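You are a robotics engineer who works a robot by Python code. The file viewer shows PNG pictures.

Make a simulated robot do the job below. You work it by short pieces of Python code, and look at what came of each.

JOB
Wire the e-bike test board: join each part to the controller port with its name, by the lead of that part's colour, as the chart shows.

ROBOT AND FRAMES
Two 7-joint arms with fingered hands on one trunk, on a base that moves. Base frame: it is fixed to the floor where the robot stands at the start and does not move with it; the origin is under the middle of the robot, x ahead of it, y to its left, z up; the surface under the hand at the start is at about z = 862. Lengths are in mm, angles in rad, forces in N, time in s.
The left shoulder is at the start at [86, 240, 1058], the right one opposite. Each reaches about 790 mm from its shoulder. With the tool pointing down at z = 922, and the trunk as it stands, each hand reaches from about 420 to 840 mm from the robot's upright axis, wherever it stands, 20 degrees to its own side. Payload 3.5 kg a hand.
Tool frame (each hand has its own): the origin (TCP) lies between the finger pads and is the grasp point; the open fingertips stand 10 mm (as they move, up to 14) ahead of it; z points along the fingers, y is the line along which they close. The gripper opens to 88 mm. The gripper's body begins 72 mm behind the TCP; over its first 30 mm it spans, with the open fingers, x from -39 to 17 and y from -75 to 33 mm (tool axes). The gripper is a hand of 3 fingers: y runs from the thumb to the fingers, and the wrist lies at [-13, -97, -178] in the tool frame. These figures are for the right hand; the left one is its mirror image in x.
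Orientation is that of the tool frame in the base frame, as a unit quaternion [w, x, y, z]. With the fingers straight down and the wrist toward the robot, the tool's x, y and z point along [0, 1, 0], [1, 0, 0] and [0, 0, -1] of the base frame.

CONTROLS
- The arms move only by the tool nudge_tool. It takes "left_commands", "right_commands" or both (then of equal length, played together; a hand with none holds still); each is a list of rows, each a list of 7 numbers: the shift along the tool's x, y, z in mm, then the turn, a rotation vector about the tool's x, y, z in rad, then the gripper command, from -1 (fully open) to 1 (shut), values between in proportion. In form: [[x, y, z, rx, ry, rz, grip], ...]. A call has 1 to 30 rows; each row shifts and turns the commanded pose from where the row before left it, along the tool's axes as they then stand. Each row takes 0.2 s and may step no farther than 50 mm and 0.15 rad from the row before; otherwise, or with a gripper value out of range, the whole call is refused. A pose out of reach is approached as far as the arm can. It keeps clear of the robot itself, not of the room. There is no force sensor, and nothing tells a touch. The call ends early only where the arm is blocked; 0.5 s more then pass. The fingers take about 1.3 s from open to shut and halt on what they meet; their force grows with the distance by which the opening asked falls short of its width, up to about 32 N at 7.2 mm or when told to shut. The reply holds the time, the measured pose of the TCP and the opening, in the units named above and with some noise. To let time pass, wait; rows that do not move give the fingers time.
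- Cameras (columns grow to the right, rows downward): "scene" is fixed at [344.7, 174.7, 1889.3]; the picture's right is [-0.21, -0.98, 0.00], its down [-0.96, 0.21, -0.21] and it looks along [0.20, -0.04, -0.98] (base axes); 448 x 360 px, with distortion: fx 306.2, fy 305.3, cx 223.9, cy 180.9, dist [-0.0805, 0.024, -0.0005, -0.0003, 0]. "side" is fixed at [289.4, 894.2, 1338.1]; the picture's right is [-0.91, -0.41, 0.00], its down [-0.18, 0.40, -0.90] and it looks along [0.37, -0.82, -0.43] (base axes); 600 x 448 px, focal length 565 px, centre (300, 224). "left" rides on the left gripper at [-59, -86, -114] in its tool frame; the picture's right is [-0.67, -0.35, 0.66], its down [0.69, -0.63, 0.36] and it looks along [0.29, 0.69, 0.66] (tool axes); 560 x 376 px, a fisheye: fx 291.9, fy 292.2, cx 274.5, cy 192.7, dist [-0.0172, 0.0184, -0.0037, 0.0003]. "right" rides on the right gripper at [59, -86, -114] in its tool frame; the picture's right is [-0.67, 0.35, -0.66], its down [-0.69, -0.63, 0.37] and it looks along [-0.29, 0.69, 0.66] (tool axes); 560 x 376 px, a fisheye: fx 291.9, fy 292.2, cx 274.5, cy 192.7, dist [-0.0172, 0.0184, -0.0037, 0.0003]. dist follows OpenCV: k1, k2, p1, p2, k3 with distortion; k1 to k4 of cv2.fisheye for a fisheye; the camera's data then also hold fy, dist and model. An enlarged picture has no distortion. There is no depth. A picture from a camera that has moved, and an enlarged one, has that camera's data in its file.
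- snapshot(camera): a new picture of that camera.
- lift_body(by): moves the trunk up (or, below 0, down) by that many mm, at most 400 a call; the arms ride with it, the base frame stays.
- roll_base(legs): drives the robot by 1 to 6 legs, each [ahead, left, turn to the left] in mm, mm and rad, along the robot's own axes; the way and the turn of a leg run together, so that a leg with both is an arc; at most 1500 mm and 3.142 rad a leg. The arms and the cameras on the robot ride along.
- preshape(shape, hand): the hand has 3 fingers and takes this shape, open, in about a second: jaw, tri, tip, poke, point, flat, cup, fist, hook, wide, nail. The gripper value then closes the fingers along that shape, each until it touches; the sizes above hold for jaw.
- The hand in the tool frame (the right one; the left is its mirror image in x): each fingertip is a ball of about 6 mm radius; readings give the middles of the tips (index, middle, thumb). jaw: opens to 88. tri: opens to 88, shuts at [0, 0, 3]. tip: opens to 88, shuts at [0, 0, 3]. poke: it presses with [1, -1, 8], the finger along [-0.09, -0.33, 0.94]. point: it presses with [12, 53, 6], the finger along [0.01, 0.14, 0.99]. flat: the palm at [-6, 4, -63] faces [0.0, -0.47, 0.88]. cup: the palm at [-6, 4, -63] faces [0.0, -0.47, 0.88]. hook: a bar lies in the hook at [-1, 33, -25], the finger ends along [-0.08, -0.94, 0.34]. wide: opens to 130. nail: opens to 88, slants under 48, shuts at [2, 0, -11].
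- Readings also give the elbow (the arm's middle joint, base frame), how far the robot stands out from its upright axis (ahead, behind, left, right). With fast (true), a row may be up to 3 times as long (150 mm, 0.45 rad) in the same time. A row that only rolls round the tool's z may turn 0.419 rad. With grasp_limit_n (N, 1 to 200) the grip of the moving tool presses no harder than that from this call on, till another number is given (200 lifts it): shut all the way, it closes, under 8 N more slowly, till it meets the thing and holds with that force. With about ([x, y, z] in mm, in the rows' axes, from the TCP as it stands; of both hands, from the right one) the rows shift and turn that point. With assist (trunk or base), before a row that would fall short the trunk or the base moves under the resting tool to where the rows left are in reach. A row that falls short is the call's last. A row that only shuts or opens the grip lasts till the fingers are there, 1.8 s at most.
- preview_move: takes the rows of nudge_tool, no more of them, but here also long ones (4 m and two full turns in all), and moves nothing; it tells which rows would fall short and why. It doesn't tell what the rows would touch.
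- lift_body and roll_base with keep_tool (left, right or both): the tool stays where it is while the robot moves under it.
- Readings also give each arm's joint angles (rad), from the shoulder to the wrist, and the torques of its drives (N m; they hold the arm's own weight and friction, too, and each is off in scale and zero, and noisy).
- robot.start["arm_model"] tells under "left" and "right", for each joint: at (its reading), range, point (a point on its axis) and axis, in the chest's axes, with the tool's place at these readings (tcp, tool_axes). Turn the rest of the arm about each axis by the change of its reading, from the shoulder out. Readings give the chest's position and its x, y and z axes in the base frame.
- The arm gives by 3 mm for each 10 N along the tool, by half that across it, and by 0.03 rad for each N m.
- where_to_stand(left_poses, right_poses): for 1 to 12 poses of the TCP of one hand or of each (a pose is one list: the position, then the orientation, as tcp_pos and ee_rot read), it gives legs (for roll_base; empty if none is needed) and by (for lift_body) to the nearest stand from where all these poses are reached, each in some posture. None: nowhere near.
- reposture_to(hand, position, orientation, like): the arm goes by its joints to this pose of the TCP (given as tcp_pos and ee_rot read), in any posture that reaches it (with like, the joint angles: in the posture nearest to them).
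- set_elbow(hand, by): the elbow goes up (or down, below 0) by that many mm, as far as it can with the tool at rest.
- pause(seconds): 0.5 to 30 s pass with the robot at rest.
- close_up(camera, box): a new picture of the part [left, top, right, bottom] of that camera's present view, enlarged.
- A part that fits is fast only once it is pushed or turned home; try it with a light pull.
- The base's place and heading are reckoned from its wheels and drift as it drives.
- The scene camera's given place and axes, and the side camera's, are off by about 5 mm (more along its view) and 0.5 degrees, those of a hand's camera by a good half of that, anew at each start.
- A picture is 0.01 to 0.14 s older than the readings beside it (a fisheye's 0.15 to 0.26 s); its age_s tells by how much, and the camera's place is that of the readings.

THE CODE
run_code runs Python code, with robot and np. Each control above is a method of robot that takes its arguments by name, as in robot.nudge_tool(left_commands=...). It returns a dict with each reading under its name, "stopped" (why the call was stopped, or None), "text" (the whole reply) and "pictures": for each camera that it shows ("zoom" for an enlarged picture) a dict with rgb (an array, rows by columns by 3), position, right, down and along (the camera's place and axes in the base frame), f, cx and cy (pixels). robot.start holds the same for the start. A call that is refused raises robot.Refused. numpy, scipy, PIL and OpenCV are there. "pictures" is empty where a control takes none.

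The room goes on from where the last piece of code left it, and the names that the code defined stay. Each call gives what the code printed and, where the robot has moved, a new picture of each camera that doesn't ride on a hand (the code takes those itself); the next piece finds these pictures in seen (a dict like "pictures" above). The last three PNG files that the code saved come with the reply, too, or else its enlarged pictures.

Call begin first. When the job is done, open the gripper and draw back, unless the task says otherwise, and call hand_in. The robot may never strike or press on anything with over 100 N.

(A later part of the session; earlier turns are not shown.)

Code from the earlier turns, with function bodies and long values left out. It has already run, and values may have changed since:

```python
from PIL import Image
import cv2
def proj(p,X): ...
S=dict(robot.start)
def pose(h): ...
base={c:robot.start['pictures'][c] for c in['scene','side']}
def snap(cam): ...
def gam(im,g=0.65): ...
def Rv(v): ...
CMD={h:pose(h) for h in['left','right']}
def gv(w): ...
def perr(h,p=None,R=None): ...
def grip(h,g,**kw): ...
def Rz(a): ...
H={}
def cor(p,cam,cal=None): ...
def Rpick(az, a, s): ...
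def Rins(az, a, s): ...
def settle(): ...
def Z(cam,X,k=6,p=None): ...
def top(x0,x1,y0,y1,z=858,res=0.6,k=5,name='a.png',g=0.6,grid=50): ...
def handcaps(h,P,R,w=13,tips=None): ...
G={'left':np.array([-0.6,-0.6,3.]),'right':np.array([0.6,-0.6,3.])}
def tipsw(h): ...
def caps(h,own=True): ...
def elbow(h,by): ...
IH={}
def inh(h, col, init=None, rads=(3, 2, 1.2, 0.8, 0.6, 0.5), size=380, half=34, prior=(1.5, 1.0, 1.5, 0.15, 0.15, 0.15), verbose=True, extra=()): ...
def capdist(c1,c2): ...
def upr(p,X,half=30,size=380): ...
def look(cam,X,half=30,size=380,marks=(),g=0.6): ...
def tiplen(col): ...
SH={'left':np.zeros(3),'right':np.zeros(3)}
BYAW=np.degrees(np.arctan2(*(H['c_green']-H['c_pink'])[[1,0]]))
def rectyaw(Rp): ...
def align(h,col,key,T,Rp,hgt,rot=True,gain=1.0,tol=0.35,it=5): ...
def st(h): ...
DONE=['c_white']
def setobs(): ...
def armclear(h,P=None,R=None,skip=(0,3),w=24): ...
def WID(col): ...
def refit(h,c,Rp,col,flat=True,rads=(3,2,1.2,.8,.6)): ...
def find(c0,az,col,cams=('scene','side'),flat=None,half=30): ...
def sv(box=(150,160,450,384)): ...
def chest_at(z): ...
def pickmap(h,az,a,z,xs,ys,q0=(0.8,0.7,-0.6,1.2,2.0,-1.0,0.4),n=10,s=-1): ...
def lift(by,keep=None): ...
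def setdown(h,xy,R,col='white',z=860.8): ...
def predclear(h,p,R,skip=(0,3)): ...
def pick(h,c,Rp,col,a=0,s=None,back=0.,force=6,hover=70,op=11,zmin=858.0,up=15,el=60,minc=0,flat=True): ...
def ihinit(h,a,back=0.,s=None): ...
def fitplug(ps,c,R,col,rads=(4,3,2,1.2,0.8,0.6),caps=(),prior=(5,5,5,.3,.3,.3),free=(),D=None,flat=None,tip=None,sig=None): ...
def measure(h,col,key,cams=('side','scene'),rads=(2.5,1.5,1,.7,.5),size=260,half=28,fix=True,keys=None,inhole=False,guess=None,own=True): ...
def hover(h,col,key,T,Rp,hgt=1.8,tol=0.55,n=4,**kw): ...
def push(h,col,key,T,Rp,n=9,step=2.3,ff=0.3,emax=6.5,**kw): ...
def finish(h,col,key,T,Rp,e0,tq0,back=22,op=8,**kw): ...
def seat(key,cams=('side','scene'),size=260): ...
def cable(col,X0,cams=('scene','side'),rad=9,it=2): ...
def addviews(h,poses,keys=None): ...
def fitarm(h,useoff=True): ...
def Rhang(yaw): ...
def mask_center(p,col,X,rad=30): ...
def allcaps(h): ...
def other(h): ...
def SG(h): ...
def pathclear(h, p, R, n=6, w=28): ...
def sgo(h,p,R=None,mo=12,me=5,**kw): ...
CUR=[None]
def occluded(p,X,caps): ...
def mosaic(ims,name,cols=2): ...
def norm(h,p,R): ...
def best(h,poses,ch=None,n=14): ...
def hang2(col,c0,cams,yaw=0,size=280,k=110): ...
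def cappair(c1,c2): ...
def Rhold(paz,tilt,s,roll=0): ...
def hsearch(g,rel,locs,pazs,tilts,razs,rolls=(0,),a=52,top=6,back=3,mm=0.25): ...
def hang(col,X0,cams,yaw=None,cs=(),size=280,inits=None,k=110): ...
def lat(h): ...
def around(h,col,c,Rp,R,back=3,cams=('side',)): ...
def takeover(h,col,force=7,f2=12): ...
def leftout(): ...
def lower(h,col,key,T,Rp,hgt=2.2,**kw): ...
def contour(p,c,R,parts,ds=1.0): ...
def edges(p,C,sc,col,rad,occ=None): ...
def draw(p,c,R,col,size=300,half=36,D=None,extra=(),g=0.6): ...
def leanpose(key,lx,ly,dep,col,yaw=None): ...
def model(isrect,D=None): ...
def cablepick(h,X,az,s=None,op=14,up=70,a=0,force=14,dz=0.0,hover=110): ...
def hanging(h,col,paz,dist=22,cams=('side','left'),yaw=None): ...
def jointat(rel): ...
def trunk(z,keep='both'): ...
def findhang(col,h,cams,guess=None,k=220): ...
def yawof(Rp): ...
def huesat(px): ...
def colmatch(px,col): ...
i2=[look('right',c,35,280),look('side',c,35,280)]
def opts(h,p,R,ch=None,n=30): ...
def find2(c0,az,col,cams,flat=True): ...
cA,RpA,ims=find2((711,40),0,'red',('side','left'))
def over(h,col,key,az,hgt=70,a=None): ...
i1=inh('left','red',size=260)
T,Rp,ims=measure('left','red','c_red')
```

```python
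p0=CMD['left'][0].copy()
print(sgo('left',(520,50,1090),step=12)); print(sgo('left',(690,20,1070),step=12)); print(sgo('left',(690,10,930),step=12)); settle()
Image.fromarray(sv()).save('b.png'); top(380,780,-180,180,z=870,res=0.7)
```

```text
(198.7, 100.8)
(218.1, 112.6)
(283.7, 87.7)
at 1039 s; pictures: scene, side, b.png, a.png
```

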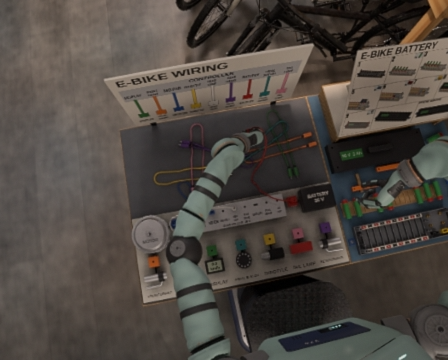

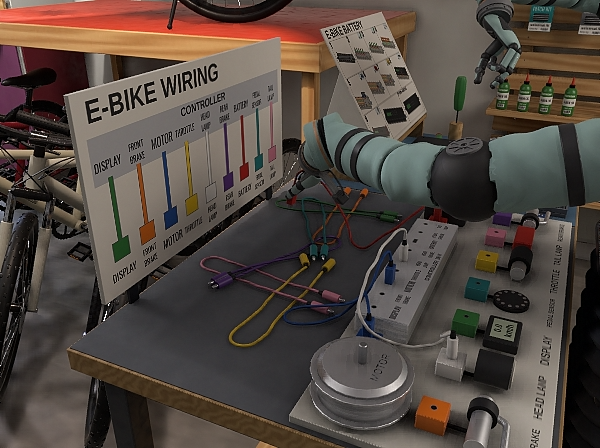

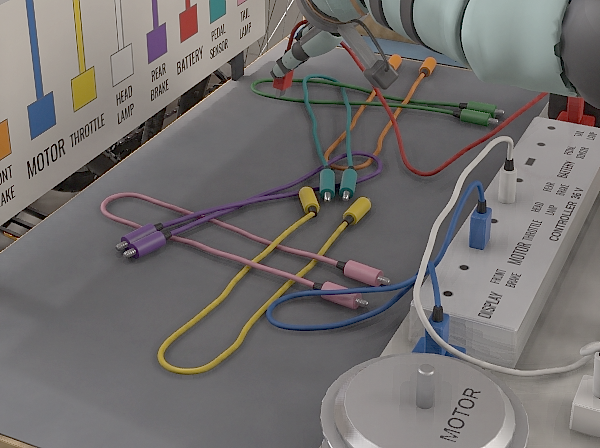

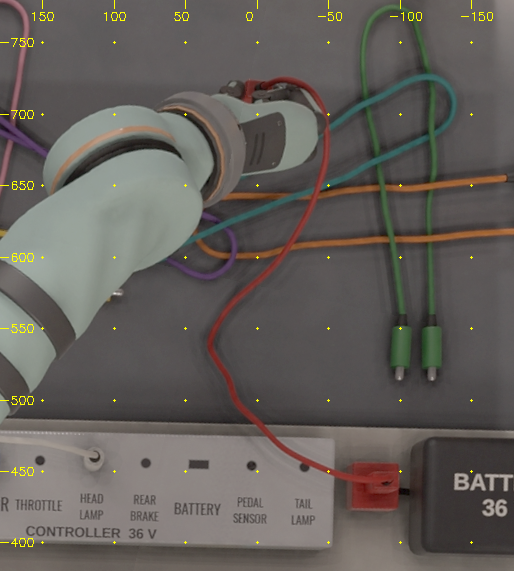

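```python
Rr=CMD['left'][1]
print(sgo('right',(380,-300,1200)))
print(sgo('left',(690,-20,1050),step=12)); print(sgo('left',(700,-90,1150),Rz(-20)@Rr,step=10)); settle()
i1=gam(snap('side'),0.6); i2=top(380,620,-180,100,z=920,res=0.7,name=None)
Image.fromarray(i1).save('b.png'); Image.fromarray(gam(dict(rgb=i2),0.6)).save('a.png'); print(S['left_grip_width'])
```

```text
(321.4, 165.8)
(355.0, 104.2)
Traceback (most recent call last):
  File "code145", line 3, in <module>
    print(sgo('left',(690,-20,1050),step=12)); print(sgo('left',(700,-90,1150),Rz(-20)@Rr,step=10)); settle()
                                                     ~~~^^^^^^^^^^^^^^^^^^^^^^^^^^^^^^^^^^^^^^^^^^
  File "code78", line 15, in sgo
    goto(h,p,R,quiet=True,**kw); return dm,em
    ~~~~^^^^^^^^^^^^^^^^^^^^^^^
  File "code20", line 11, in goto
    if not t.startswith('every row'): raise Bad(t)
                                      ^^^^^^^^^^^^
Bad: left hand would fall short: row 11, 12, 13 (row 11: the arm is stretched; short by 10.0 mm and 0.035 rad; no clear posture reaches the last pose from here; it does with the base 100.0 mm ahead and 0.0 to the left; it does with the tool turned by [0.122, -0.454, 0.244] rad about the base axes; with assist the robot looks for a place from which the rows are in reach)
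left fingertips at the last pose, as now bent (base frame): [[697.0, -101.0, 1148.0], [675.0, -78.0, 1193.0], [707.0, -77.0, 1151.0]]
at 1048 s; pictures: scene, side
```

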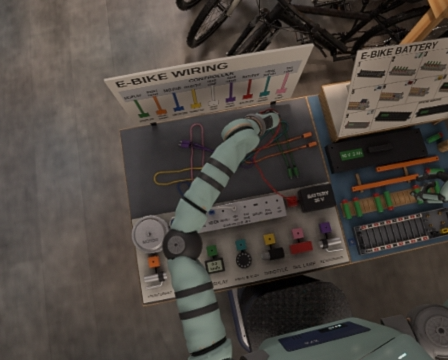

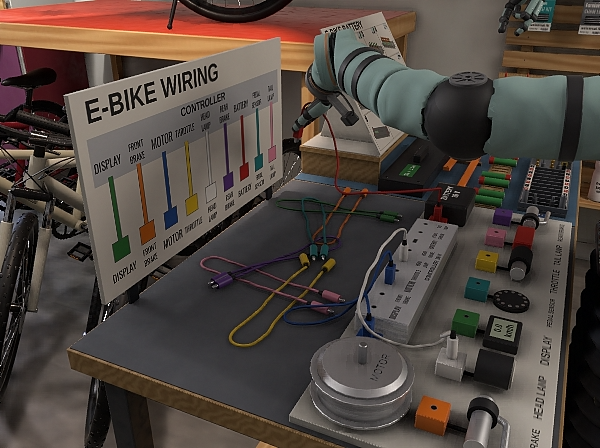

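```python
Rq=Rv([0.122,-0.454,0.1])@Rz(-20)@Rr
print(sgo('left',(715,-110,1110),Rq,step=10)); settle()
i2=top(380,760,-200,100,z=920,res=0.7,name='a.png'); print(S['left_grip_width'])
```

```text
(295.7, 98.9)
12.5
at 1056 s; pictures: scene, side, a.png
```

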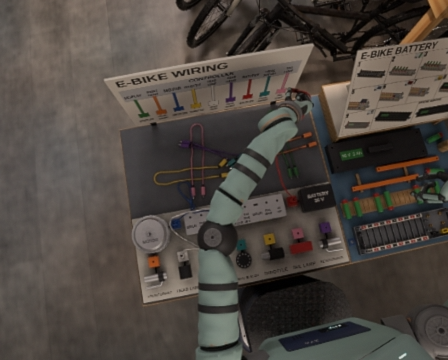

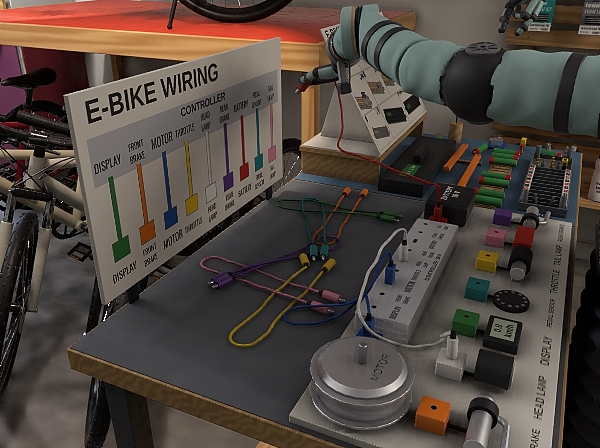

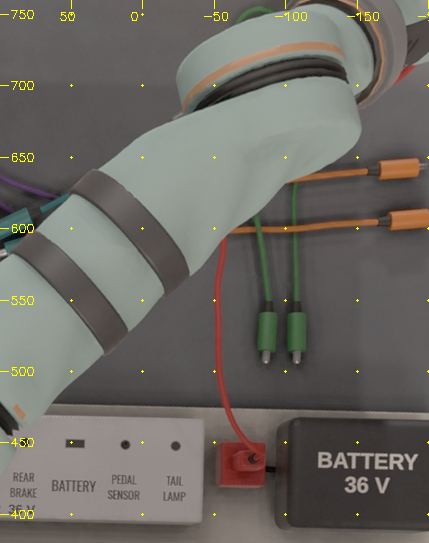

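```python
P,RR=pose('left'); X=P+RR@IH['left'][0]
mosaic([look('left',X,45,400),look('side',X,60,400),look('scene',X,60,400),look('right',X,60,400)],'a.png',4); print(S['left_grip_width'])
```

```text
12.5
at 1056 s; pictures: a.png
```

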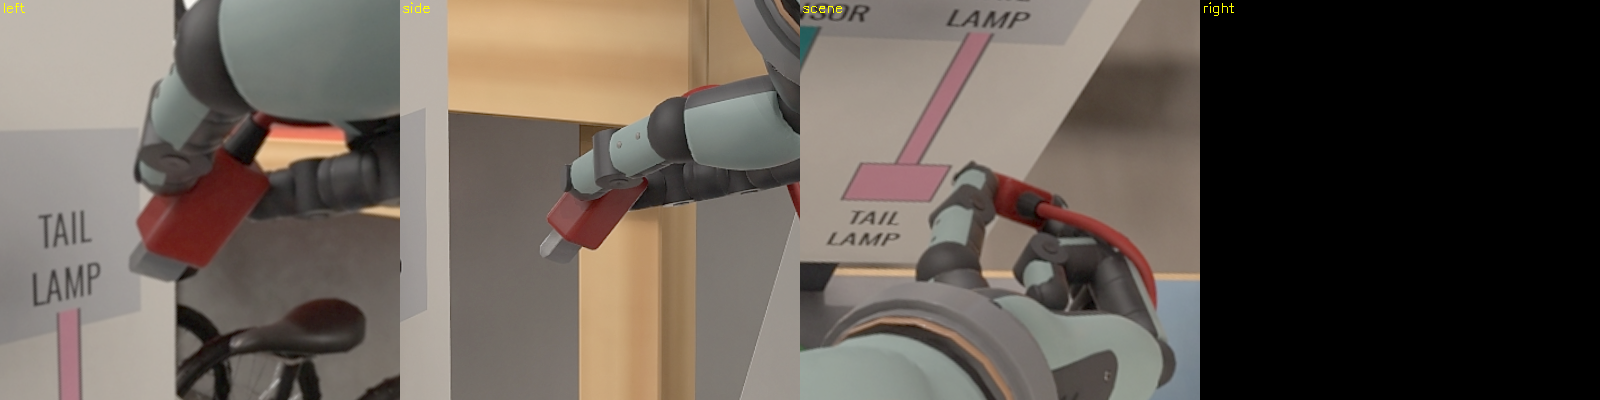

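```python
print(sgo('left',(690,-70,1020),Rv([0.06,-0.25,0.05])@Rz(-14)@Rr,step=6,astep=0.04),S['left_grip_width'])
print(sgo('left',(670,-30,930),Rz(-5)@Rr,step=6,astep=0.04),S['left_grip_width']); settle()
P,RR=pose('left'); X=P+RR@IH['left'][0]
mosaic([look('left',X,45,400),look('side',X,60,400),look('scene',X,60,400)],'a.png',3); print(S['left_grip_width'])
Image.fromarray(sv()).save('b.png')
```

```text
(301.5, 102.1) 12.5
(339.3, 90.1) 12.5
12.5
at 1065 s; pictures: scene, side, a.png, b.png
```

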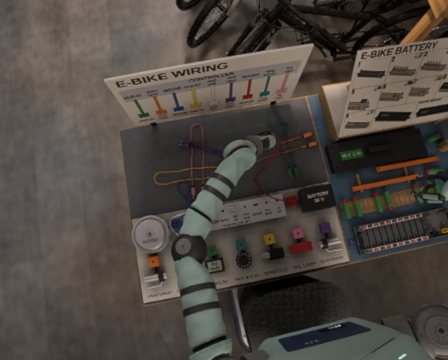

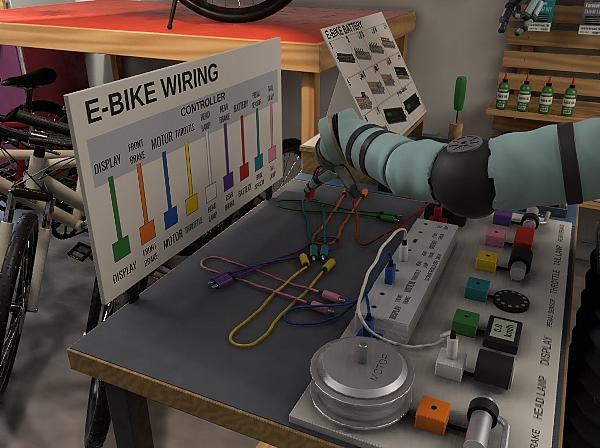

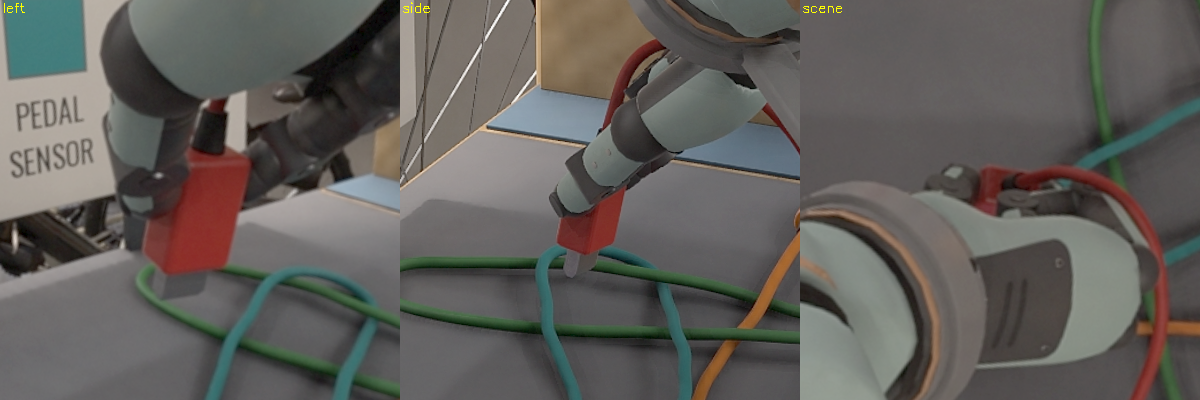

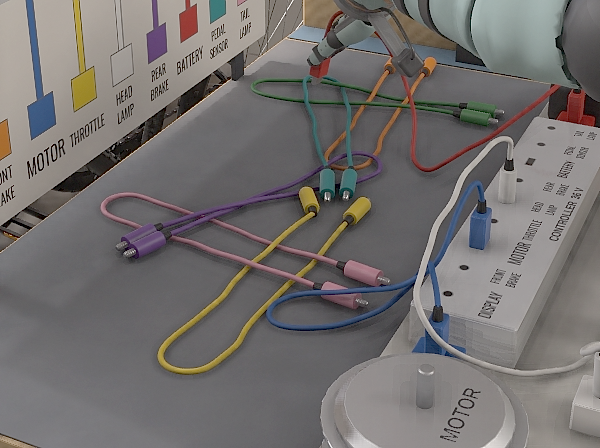

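```python
P,RR=pose('left'); X=P+RR@IH['left'][0]
ps=[Z('left',X,k=4),Z('side',X,k=6),Z('scene',X,k=6)]
bst=None
for yaw in(70,90,110):
  for dx in([0,0,0],[2,0,-3],[3,3,-3]):
    q=[dict(p) for p in ps]; cc,Rp,info,_=fitplug(q,X+dx,Rv([0.1,-0.15,0])@Rhang(yaw),'red',rads=(4,3,2,1.2,.8,.6),caps=caps('left'),prior=(4,4,4,.5,.2,.2),sig=[.7,0,0]); n=sum(int(i.split('/')[0]) for i in info)
    if bst is None or n>bst[0]: bst=(n,cc,Rp,info,q)
n,cc,Rp,info,q=bst; print(cc.round(1),np.degrees(Rp[:2,0]).round(1),rectyaw(Rp),info)
IH['left']=(RR.T@(cc-P-SH['left']),RR.T@Rp); print(IH['left'][0].round(1),IH['left'][1].round(2),np.round(lat('left'),1))
print('tips in plug frame',((tipsw('left')+SH['left']-cc)@Rp).round(1))
mosaic([draw(upr(p,cc,45,480),cc,Rp,'red',400,35) for p in q],'a.png',3)
```

```text
[674.  -28.2 923.7] [9.8 5.9] -4.993108520304588 ['79/160', '51/151', '28/115']
[-2.8 -1.5  8.5] [[-0.54  0.08  0.84]
 [-0.12 -0.99  0.02]
 [ 0.83 -0.09  0.54]] [ 1.1  5.9 -0.9]
tips in plug frame [[ -6.3 -12.7  -1.1]
 [-52.9   6.  -23. ]
 [ -6.1  13.6  -0.5]]
at 1068 s; pictures: a.png
```

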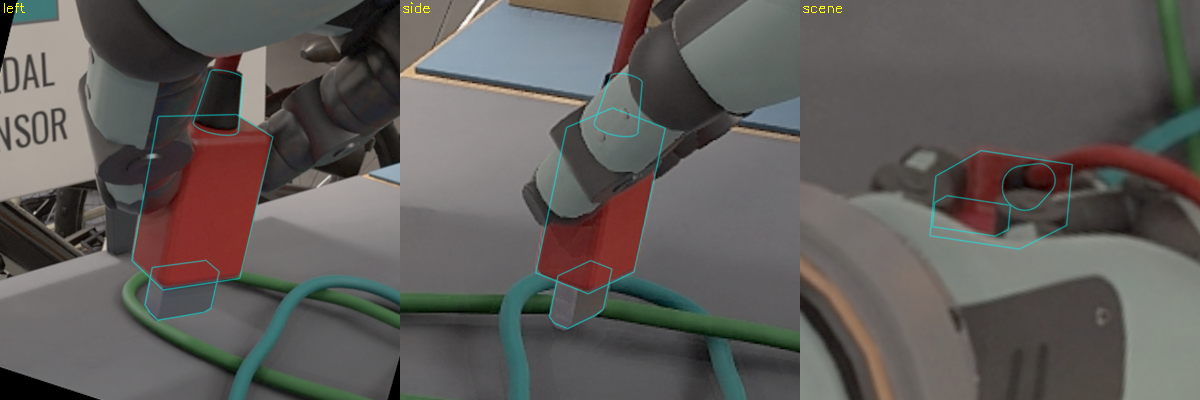

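```python
print(sgo('left',(620,70,925),Rz(5)@Rr,step=8),S['left_grip_width']); print(sgo('left',(540,70,940),Rz(5)@Rr,step=8),S['left_grip_width']); settle()
Image.fromarray(sv()).save('b.png'); top(380,700,-160,160,z=900,res=0.7)
```

```text
(361.6, 33.0) 11.9
(362.4, 20.9) 11.9
at 1079 s; pictures: scene, side, b.png, a.png
```

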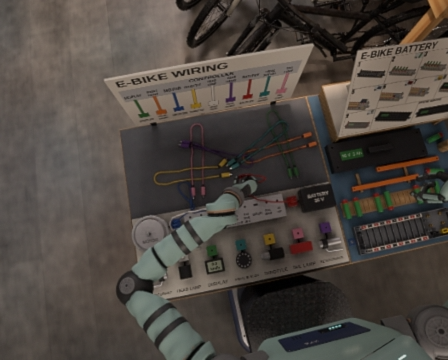

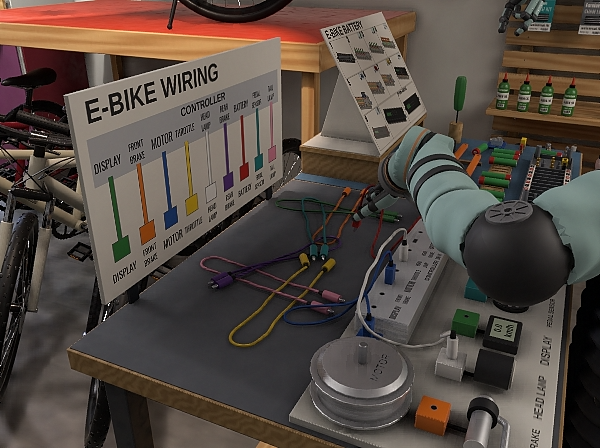

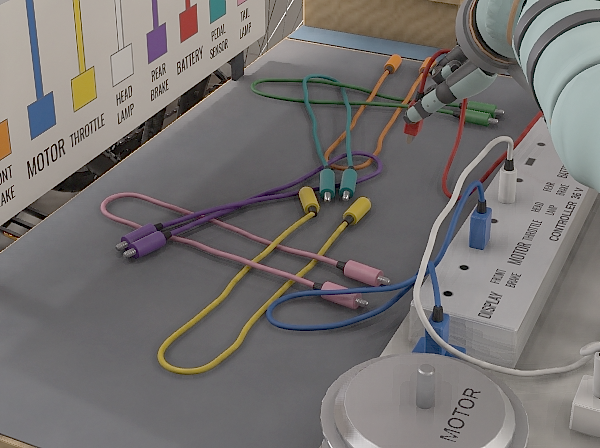

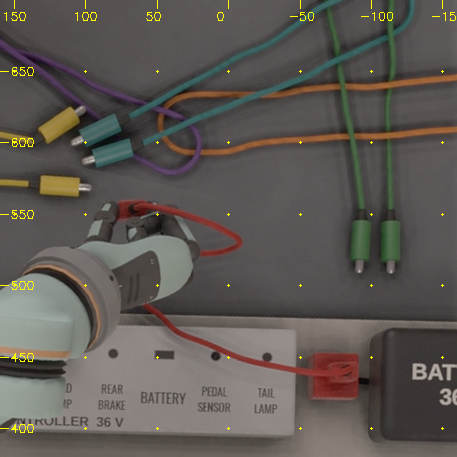

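```python
print(sgo('left',(540,50,1040),step=10),S['left_grip_width']); print(sgo('left',(470,30,1050),Rr,step=10),S['left_grip_width'])
over('left','red','c_red',BYAW+90,55)
T,Rp,ims=measure('left','red','c_red'); mosaic(ims+[look('left',H['c_red']+[0,0,30],90,260)],'b.png',4); top(280,600,-160,160,z=900,res=0.7)
```

```text
(331.2, 48.1) 11.9
(294.0, 122.9) 11.9
(298.9, 90.3) [1.15, 0.953, -1.072, 2.183, 1.211, -1.045, 0.051]
at depth ([(42.6, 'm', 'ctrl'), (42.6, 'm', 'ctrl'), (43.6, 'm', 'ctrl')], 0.41, 0.0)
tip [ 0.8  0.1 56. ] lean [0.3 4.9] 86/159 76/152 34/113 a=57 ct [-3.2 -2.4  7.2] sh [ 1.  -0.3 -0.3][3] w 11.9 err [1.  0.3 0.5] tq 15.0 yaw -2.4
at 1086 s; pictures: scene, side, b.png, a.png
```

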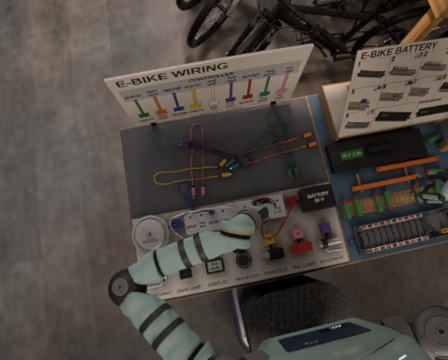

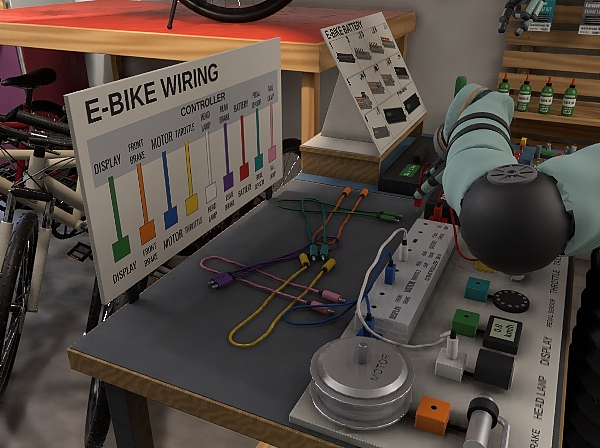

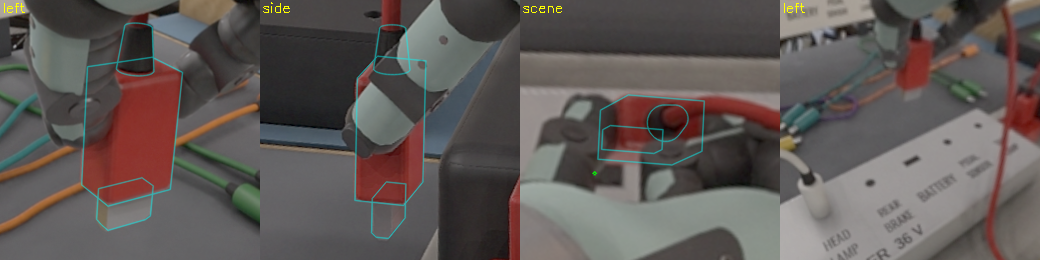

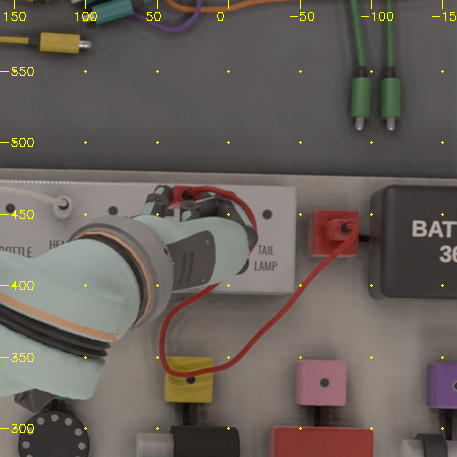

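```python
def approach(h,col,key,T,Rp,**kw):
    align(h,col,key,T,Rp,20); T,Rp,i1=measure(h,col,key,**kw)
    align(h,col,key,T,Rp,6); T,Rp,i2=measure(h,col,key,**kw)
    T,Rp=lower(h,col,key,T,Rp,**kw); T,Rp,i3=measure(h,col,key,**kw)
    return T,Rp,i1+i3
T,Rp,ims=approach('left','red','c_red',T,Rp); mosaic(ims,'a.png',3)
```

```text
tip [-0.  -0.8 19.8] lean [-0.7  0.3] 91/160 85/150 31/109 a=56 ct [-3.2 -2.4  8. ] sh [ 0.6 -1.1 -0.2][3] w 11.9 err [0.9 1.4 1.2] tq 14.2 yaw -0.0
tip [-0.2 -0.2  6.1] lean [-0.6 -0. ] 91/160 86/149 35/108 a=56 ct [-2.5 -2.3  8.3] sh [-0.1 -1.   0. ][3] w 11.9 err [1.1 1.3 0.3] tq 14.1 yaw -0.2
tip [0.4 0.  2.6] lean [-0.6 -0. ] 86/160 83/149 31/108 a=56 ct [-3.2 -3.   7. ] sh [ 0.8 -1.  -0.2][3] w 11.9 err [1.9 0.6 0.2] tq 13.8 yaw 0.1
tip [ 0.4 -0.   2.5] lean [-0.6  0. ] 86/160 83/149 32/108 a=56 ct [-3.2 -3.   7. ] sh [ 0.8 -1.  -0.2][3] w 11.9 err [1.9 0.6 0.2] tq 13.8 yaw 0.0
at 1095 s; pictures: scene, side, a.png
```

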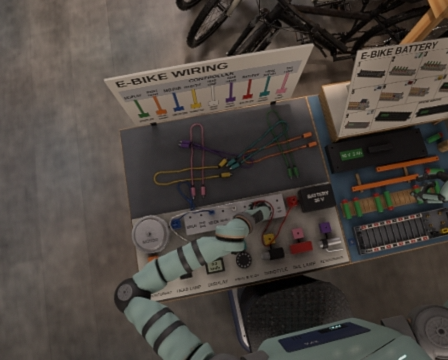

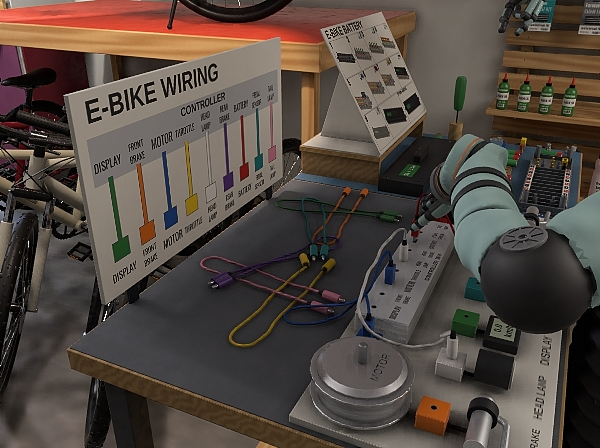

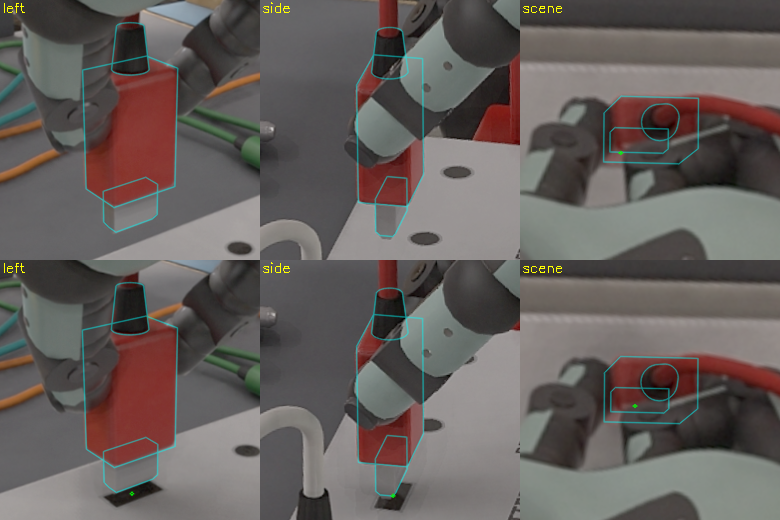

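```python
e0=perr('left')[0][2]
T,Rp,al=push('left','red','c_red',T,Rp,n=11,emax=8)
mosaic(al[len(al)//2]+al[-1],'a.png',3)
```

```text
tip [-0.1  0.3 -0.5] lean [-0.4  0.1] 77/161 86/149 39/108 a=56 ct [-1.6 -2.2  8.6] sh [-0.7 -0.9  0.4][2] w 11.9 err [1.  1.4 0.4] tq 13.3 yaw -0.3
tip [ 0.1 -0.2 -1.2] lean [ 0.5 -0.5] 79/159 86/149 35/106 a=57 ct [-2.   0.2  7.7] sh [ 0.7  1.5 -0.1][] w 12.4 err [0.1 1.4 0.8] tq 12.5 yaw -0.6
tip [-0.  -0.1 -2.5] lean [-0.9  2.6] 64/162 71/152 31/111 a=56 ct [-1.2  0.   7.8] sh [-0.1  0.4 -0.1][] w 9.8 err [-0.2  1.4  1.4] tq 11.0 yaw -4.0
tip [-0.1  0.  -2.9] lean [-1.7  2.5] 67/162 74/151 30/112 a=55 ct [-1.2 -0.8  6.5] sh [-0.7  0.3 -1.1][] w 9.6 err [0.9 0.2 3.3] tq 9.1 yaw -3.2
tip [-0.  -0.1 -4.4] lean [-0.9  0.9] 64/162 71/151 29/109 a=56 ct [-3.3 -0.8  7.5] sh [-0.4 -0.5  0.7][] w 9.7 err [1.3 1.3 4.3] tq 8.4 yaw -1.8
tip [-0.1 -0.2 -7. ] lean [-0.9 -0.5] 62/160 68/149 30/108 a=56 ct [-2.8 -0.9  6.6] sh [-0.   0.5  0.1][] w 9.7 err [1.  0.4 3.6] tq 8.8 yaw -0.8
tip [-0.1  0.  -9.2] lean [-0.1  0.5] 59/160 52/149 27/108 a=56 ct [-2.5 -2.1  8. ] sh [-1.4 -0.7 -0.8][] w 9.7 err [1.4 0.4 5.7] tq 8.5 yaw -1.1
depth 9.2 of 9.0
at 1104 s; pictures: scene, side, a.png
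```

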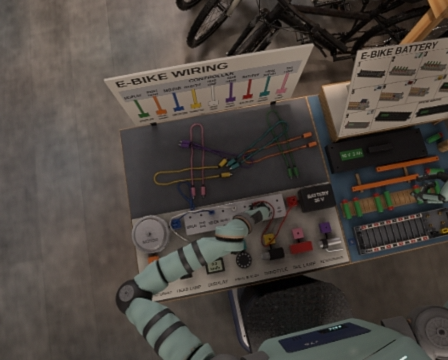

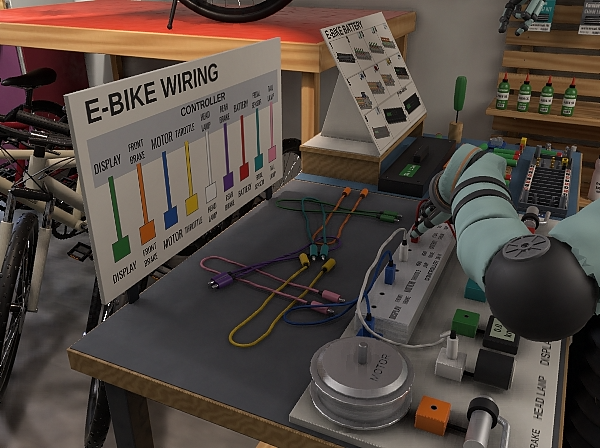

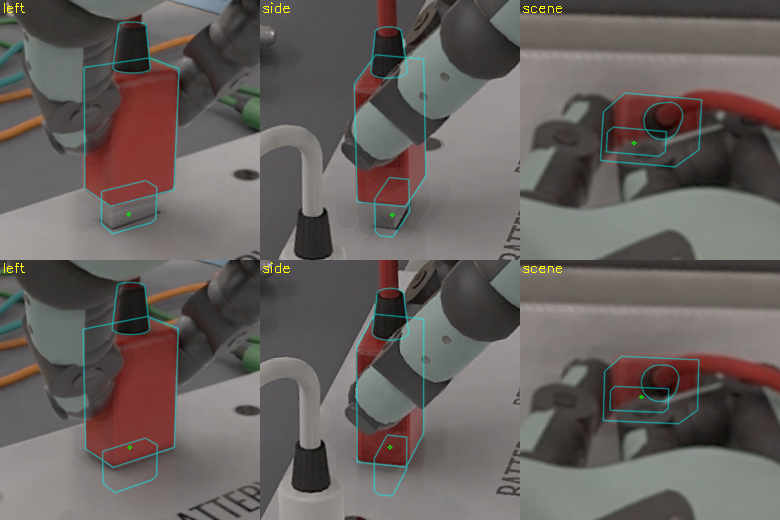

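```python
ok,ims=finish('left','red','c_red',T,Rp,e0,0,op=8)
print(ok,DONE)
if ok:
    print(sgo('left',CMD['left'][0]+[0,60,70],mo=5,me=0)); print(sgo('left',(470,330,1130)))
    ims+=seat('c_red'); CUR[0]=None
mosaic(ims,'b.png',5); top(240,600,-200,200,z=890,res=0.6)
```

```text
pull test: tip [-0.1 -0.3 -8.7] lean [-0.1 -2.2] 51/160 58/149 30/106 a=56 ct [-3.7 -0.8  7.9] sh [-0.2  0.6 -0.4][] w 10.2 err [ 2.4  0.9 -0.5] tq 14.9 yaw 1.6
True ['c_white', 'c_blue', 'p_blue', 'p_white', 'p_red', 'c_red']
(327.3, 86.9)
(362.5, 154.1)
c_red shoulder-hole [0.01 0.02 0.16] lean [-1.6  1.3] ['95/151', '35/110']
at 1119 s; pictures: scene, side, b.png, a.png
```

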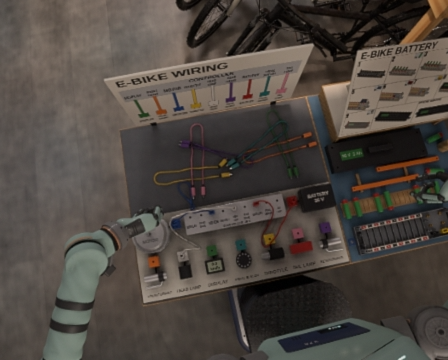

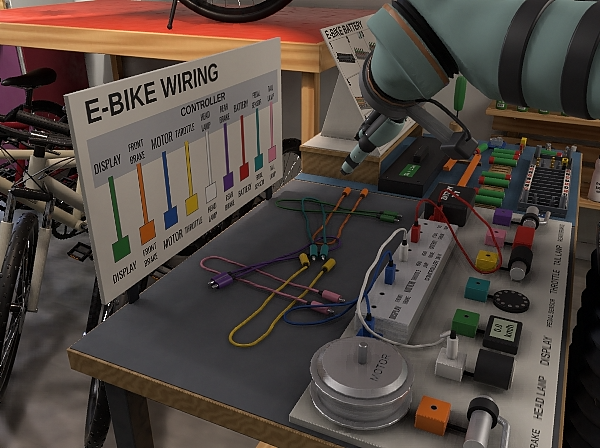

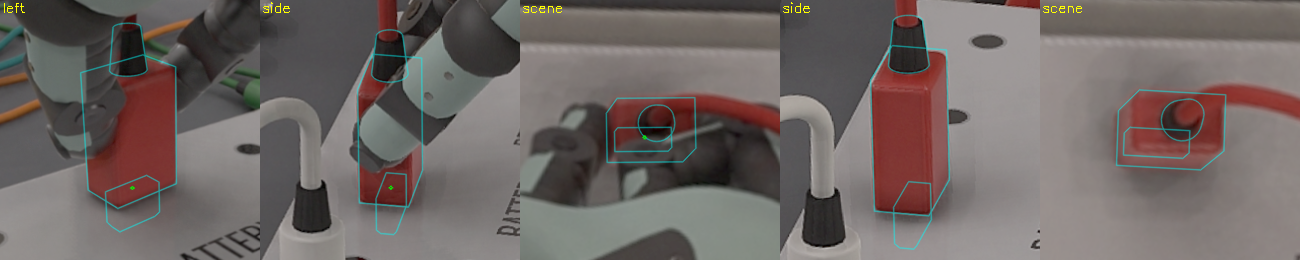

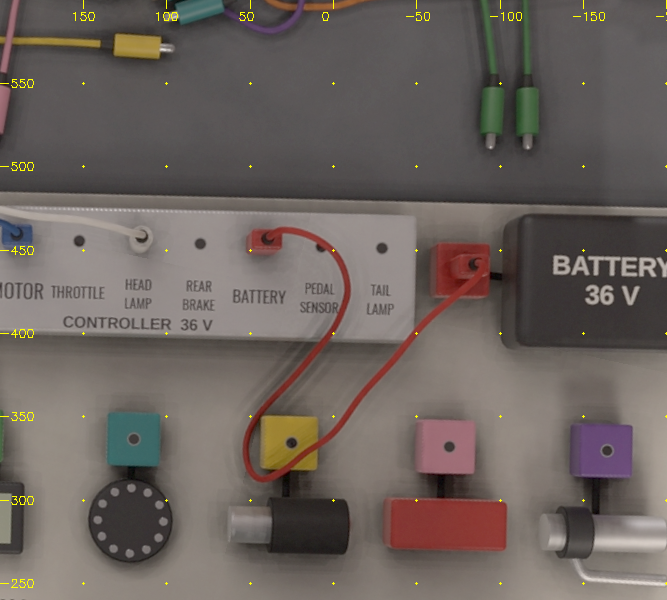

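```python
print(sgo('left',(430,450,1180)))
top(500,810,-260,130,z=855,res=0.35,k=6,name='a.png'); top(500,810,0,400,z=855,res=0.4,k=6,name='b.png')
Image.fromarray(np.vstack([sv((255,178,415,262)),sv((190,235,350,345))])).save('c.png')
```

```text
(360.6, 221.4)
at 1121 s; pictures: scene, side, a.png, b.png, c.png
```

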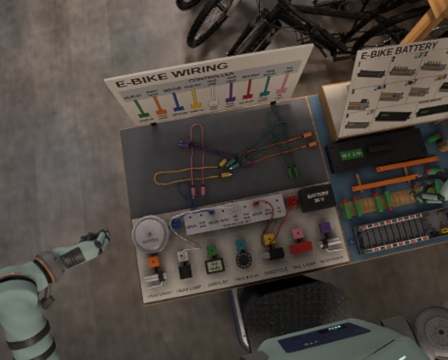

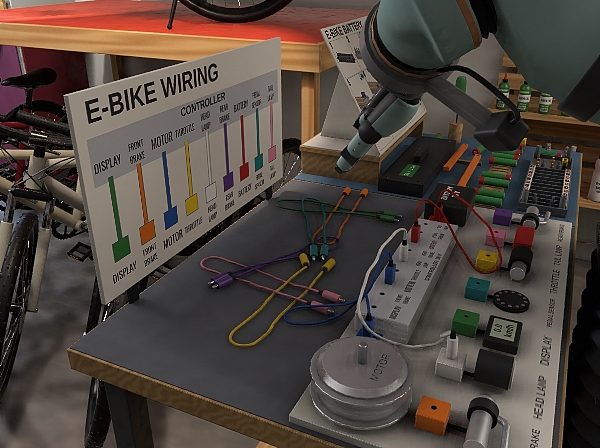

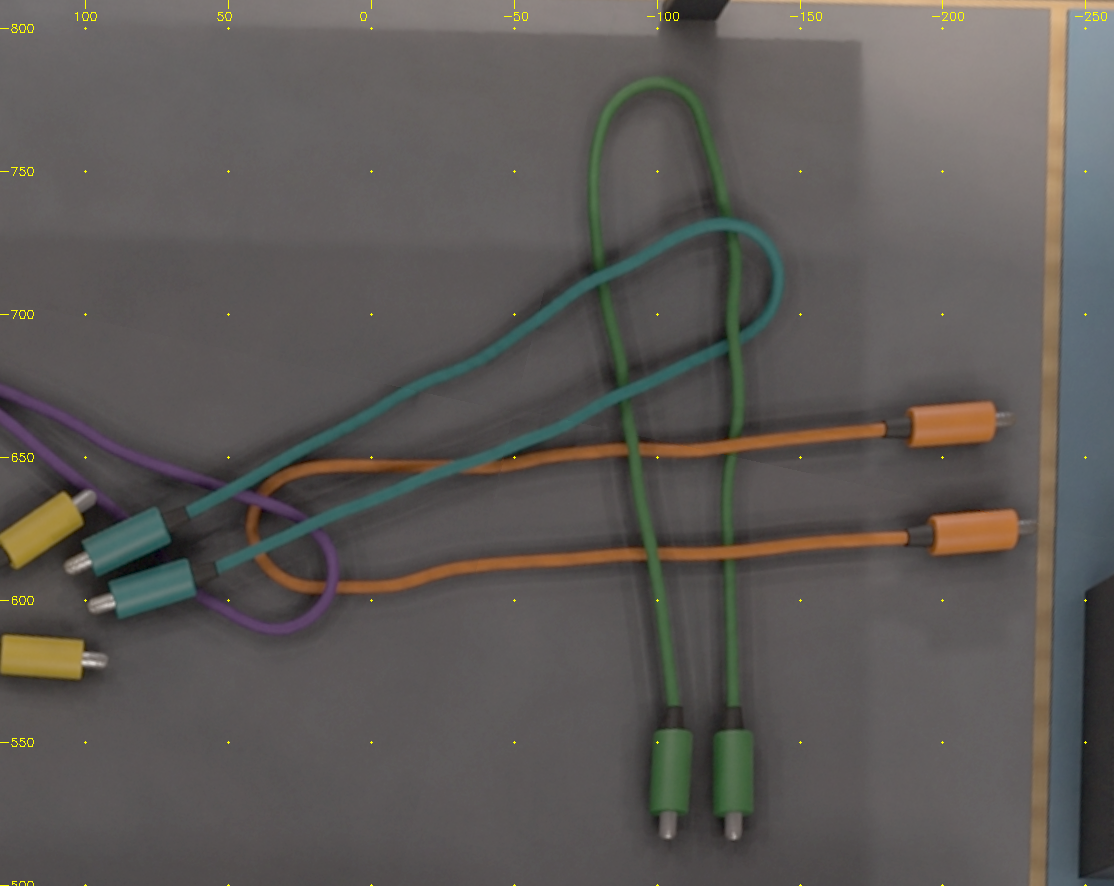

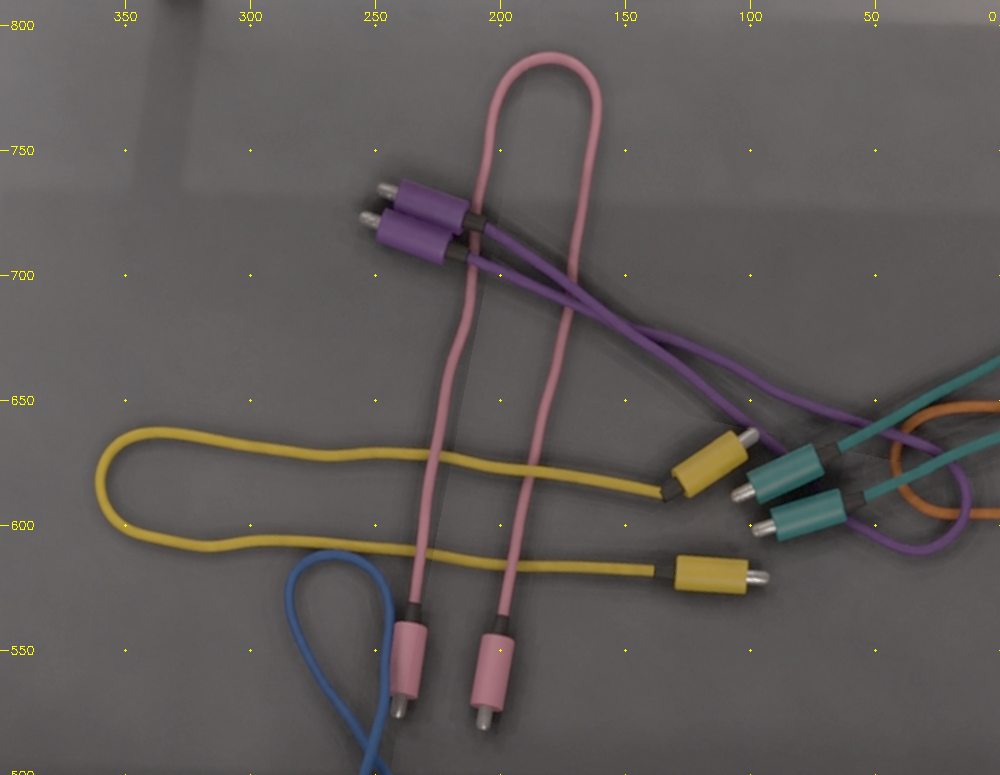

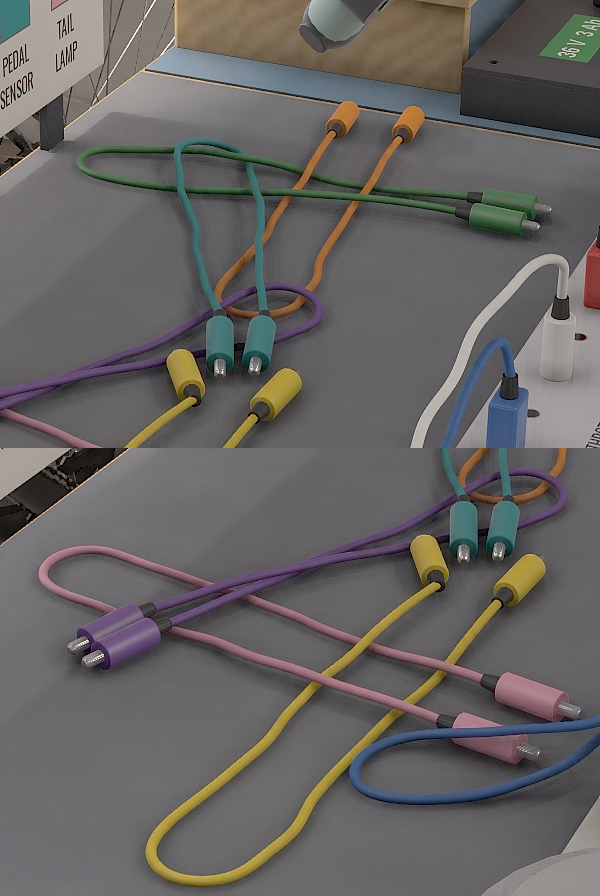

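```python
def plugcaps(k):
    x,y,z=H[k]; P=lambda dz,dy=0: np.array([x,y+dy,z+dz])
    if k[2:] in('blue','red'): return [(P(0,d),P(23,d),5.8) for d in(-3,3)]+[(P(25),P(36),3),(P(36),P(50),2)]
    return [(P(0),P(23),6.8),(P(25),P(36),3),(P(36),P(50),2)]
def inspose(h,key,az,a,back=5): R=Rins(az,a,SG(h)); return H[key]+[0,0,13.85+back]-R@G[h],R
def insclear(h,key,az,a,nb,w=20,back=5):
    p,R=inspose(h,key,az,a,back); cs=handcaps(h,p,R,w); return min([capdist(cs,plugcaps(k)) for k in nb]+[99])
row=['c_green','c_orange','c_blue','c_yellow','c_white','c_purple','c_red','c_teal','c_pink']
for h,azs in(('left',range(90,241,15)),('right',range(-210,-59,15))):
    print(h,list(azs))
    for nm,nb in(('+y nb',['c_white']),('-y nb',['c_red']),('2+y',['c_yellow']),('2-y',['c_teal'])):
        print(nm,[round(insclear(h,'c_purple',az,55,nb)) for az in azs])
```

```text
left [90, 105, 120, 135, 150, 165, 180, 195, 210, 225, 240]
+y nb [12, 3, -5, -8, -3, 2, 5, 7, 10, 14, 18]
-y nb [24, 20, 16, 11, 7, 4, 0, -5, -8, -5, 2]
2+y [22, 24, 20, 20, 23, 30, 38, 42, 45, 48, 52]
2-y [60, 56, 51, 48, 44, 39, 34, 28, 22, 14, 12]
right [-210, -195, -180, -165, -150, -135, -120, -105, -90, -75, -60]
+y nb [-6, -3, 2, 7, 10, 14, 18, 22, 25, 21, 17]
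-y nb [8, 5, 3, 0, -4, -8, -3, 5, 12, 9, 0]
2+y [23, 29, 35, 40, 45, 48, 52, 57, 60, 55, 51]
2-y [45, 41, 37, 28, 22, 20, 20, 25, 21, 15, 12]
at 1121 s; pictures: none, as the robot has not moved
```

```python
Image.fromarray(sv((400,180,540,285))).save('a.png')
```

```text
at 1121 s; pictures: a.png
```

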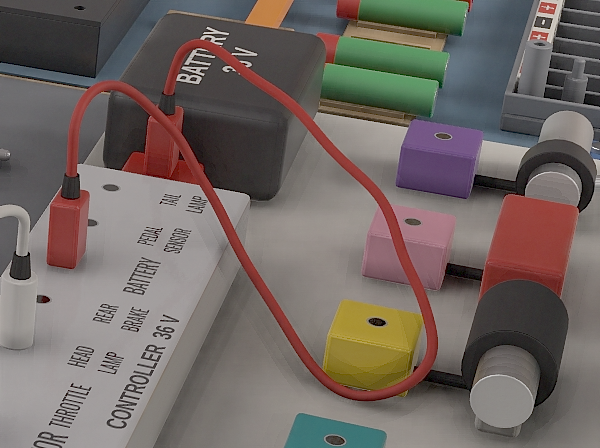

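```python
def trace(col,xy,z0,cam2='side',zr=(852,1010),step=8,k2=3.0):
    xy=np.array(xy,float); s=np.r_[0,np.cumsum(np.linalg.norm(np.diff(xy,axis=0),axis=1))]; t=np.linspace(0,s[-1],int(s[-1]/step)+1)
    P=np.c_[np.interp(t,s,xy[:,0]),np.interp(t,s,xy[:,1]),np.full(len(t),z0)]; o=cor(base['scene'],'scene')['position']; zs=np.arange(zr[0],zr[1],1.0)
    X=o+(P-o)[:,None,:]*((zs[None,:]-o[2])/(z0-o[2]))[...,None]
    p=Z(cam2,np.r_[(xy.min(0)+xy.max(0))/2,z0+10],k=k2); m=(colmatch(p['rgb'].astype(np.float32),col)>0.5).astype(np.uint8)
    D=cv2.distanceTransform(1-m,cv2.DIST_L2,3)-cv2.distanceTransform(m,cv2.DIST_L2,3).clip(0,3); uv=proj(p,X.reshape(-1,3)); hh,ww=m.shape
    C=D[uv[:,1].clip(0,hh-1).astype(int),uv[:,0].clip(0,ww-1).astype(int)].reshape(len(t),-1).clip(-3,8)
    Tm=0.03*(zs[:,None]-zs[None])**2*(8/step); A=C[0].copy(); bk=[]
    for i in range(1,len(t)): M=A[None]+Tm; bk.append(M.argmin(1)); A=M.min(1)+C[i]
    j=[A.argmin()]
    for b in bk[::-1]: j.append(b[j[-1]])
    L=X[np.arange(len(t)),j[::-1]]; im=gam(p,0.6).copy()
    for i,u in enumerate(proj(p,L)):
        cv2.circle(im,(int(u[0]),int(u[1])),2,(0,255,0),1)
        if i%5==0: cv2.putText(im,str(i),(int(u[0])+4,int(u[1])),0,0.4,(255,255,0),1)
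    return L,im
def tp(u,v,x1,y1,res): return (x1-v*res,y1-u*res)
pts=[tp(u,v,600,200,0.6) for u,v in[(275,232),(310,235),(338,255),(347,290),(335,330),(300,370),(265,405),(248,440),(250,470),(265,480),(295,462),(335,430),(365,390),(410,345),(450,305),(485,275)]]
L,im=trace('red',pts,890); Image.fromarray(im).save('a.png'); print([(i,*L[i].round(0)) for i in range(0,len(L),2)])
```

```text
[(0, np.float64(452.0), np.float64(45.0), np.float64(963.0)), (2, np.float64(451.0), np.float64(30.0), np.float64(963.0)), (4, np.float64(444.0), np.float64(17.0), np.float64(962.0)), (6, np.float64(434.0), np.float64(6.0), np.float64(951.0)), (8, np.float64(421.0), np.float64(0.0), np.float64(934.0)), (10, np.float64(407.0), np.float64(2.0), np.float64(918.0)), (12, np.float64(394.0), np.float64(7.0), np.float64(902.0)), (14, np.float64(383.0), np.float64(16.0), np.float64(890.0)), (16, np.float64(371.0), np.float64(26.0), np.float64(882.0)), (18, np.float64(359.0), np.float64(36.0), np.float64(872.0)), (20, np.float64(345.0), np.float64(43.0), np.float64(864.0)), (22, np.float64(329.0), np.float64(48.0), np.float64(866.0)), (24, np.float64(315.0), np.float64(45.0), np.float64(878.0)), (26, np.float64(317.0), np.float64(34.0), np.float64(899.0)), (28, np.float64(327.0), np.float64(22.0), np.float64(911.0)), (30, np.float64(337.0), np.float64(12.0), np.float64(924.0)), (32, np.float64(348.0), np.float64(2.0), np.float64(932.0)), (34, np.float64(360.0), np.float64(-6.0), np.float64(938.0)), (36, np.float64(372.0), np.float64(-15.0), np.float64(944.0)), (38, np.float64(382.0), np.float64(-25.0), np.float64(947.0)), (40, np.float64(393.0), np.float64(-36.0), np.float64(948.0)), (42, np.float64(404.0), np.float64(-46.0), np.float64(950.0)), (44, np.float64(415.0), np.float64(-57.0), np.float64(951.0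)), (46, np.float64(424.0), np.float64(-69.0), np.float64(951.0))]
at 1121 s; pictures: a.png
```

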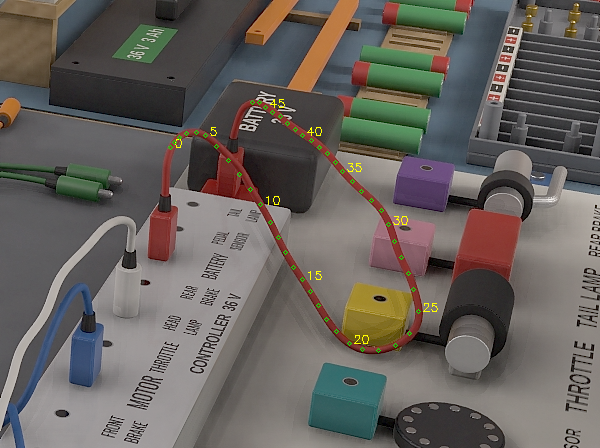

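```python
X=L[29:32].mean(0); print(X)
Rc=Rpick(125,0,1)
ps=[(X+[0,0,-14]-Rc@G['right'],Rc),(np.array([445,-15,1100.]),Rpick(100,0,1)),(np.array([610,-20,960.]),Rpick(90,0,1)),(np.array([580,-25,865.]),Rpick(90,0,1))]
print(best('right',ps)[0].round(2),S['right_joint angles'])
grip('right',gv(30))
print(sgo('right',(380,-120,1120),Rpick(110,0,1))); print(sgo('right',ps[0][0]+[0,0,70],Rc)); settle()
print(predclear('right',*ps[0]),S['right_joint angles'])
X2,d,ims=cable('red',X,('right','side')); mosaic(ims,'a.png',2)
```

```text
[336.62  11.74 923.33]
[-1.    0.47  0.61  0.37] [1.422, 1.717, -0.955, 1.756, -1.124, 2.0, 0.438]
Traceback (most recent call last):
  File "code159", line 6, in <module>
    print(sgo('right',(380,-120,1120),Rpick(110,0,1))); print(sgo('right',ps[0][0]+[0,0,70],Rc)); settle()
          ~~~^^^^^^^^^^^^^^^^^^^^^^^^^^^^^^^^^^^^^^^^
  File "code78", line 15, in sgo
    goto(h,p,R,quiet=True,**kw); return dm,em
    ~~~~^^^^^^^^^^^^^^^^^^^^^^^
  File "code20", line 11, in goto
    if not t.startswith('every row'): raise Bad(t)
                                      ^^^^^^^^^^^^
Bad: right hand would fall short: row 21, 22 (row 21: joint 5, 7 at its end (1 is at the shoulder); short by 10.0 mm and 0.105 rad; another posture of the arm reaches the last pose; with assist the robot looks for a place from which the rows are in reach)
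right fingertips at the last pose, as now bent (base frame): [[399.0, -112.0, 1117.0], [378.0, -127.0, 1160.0], [358.0, -127.0, 1118.0]]
at 1122 s; pictures: scene, side
```

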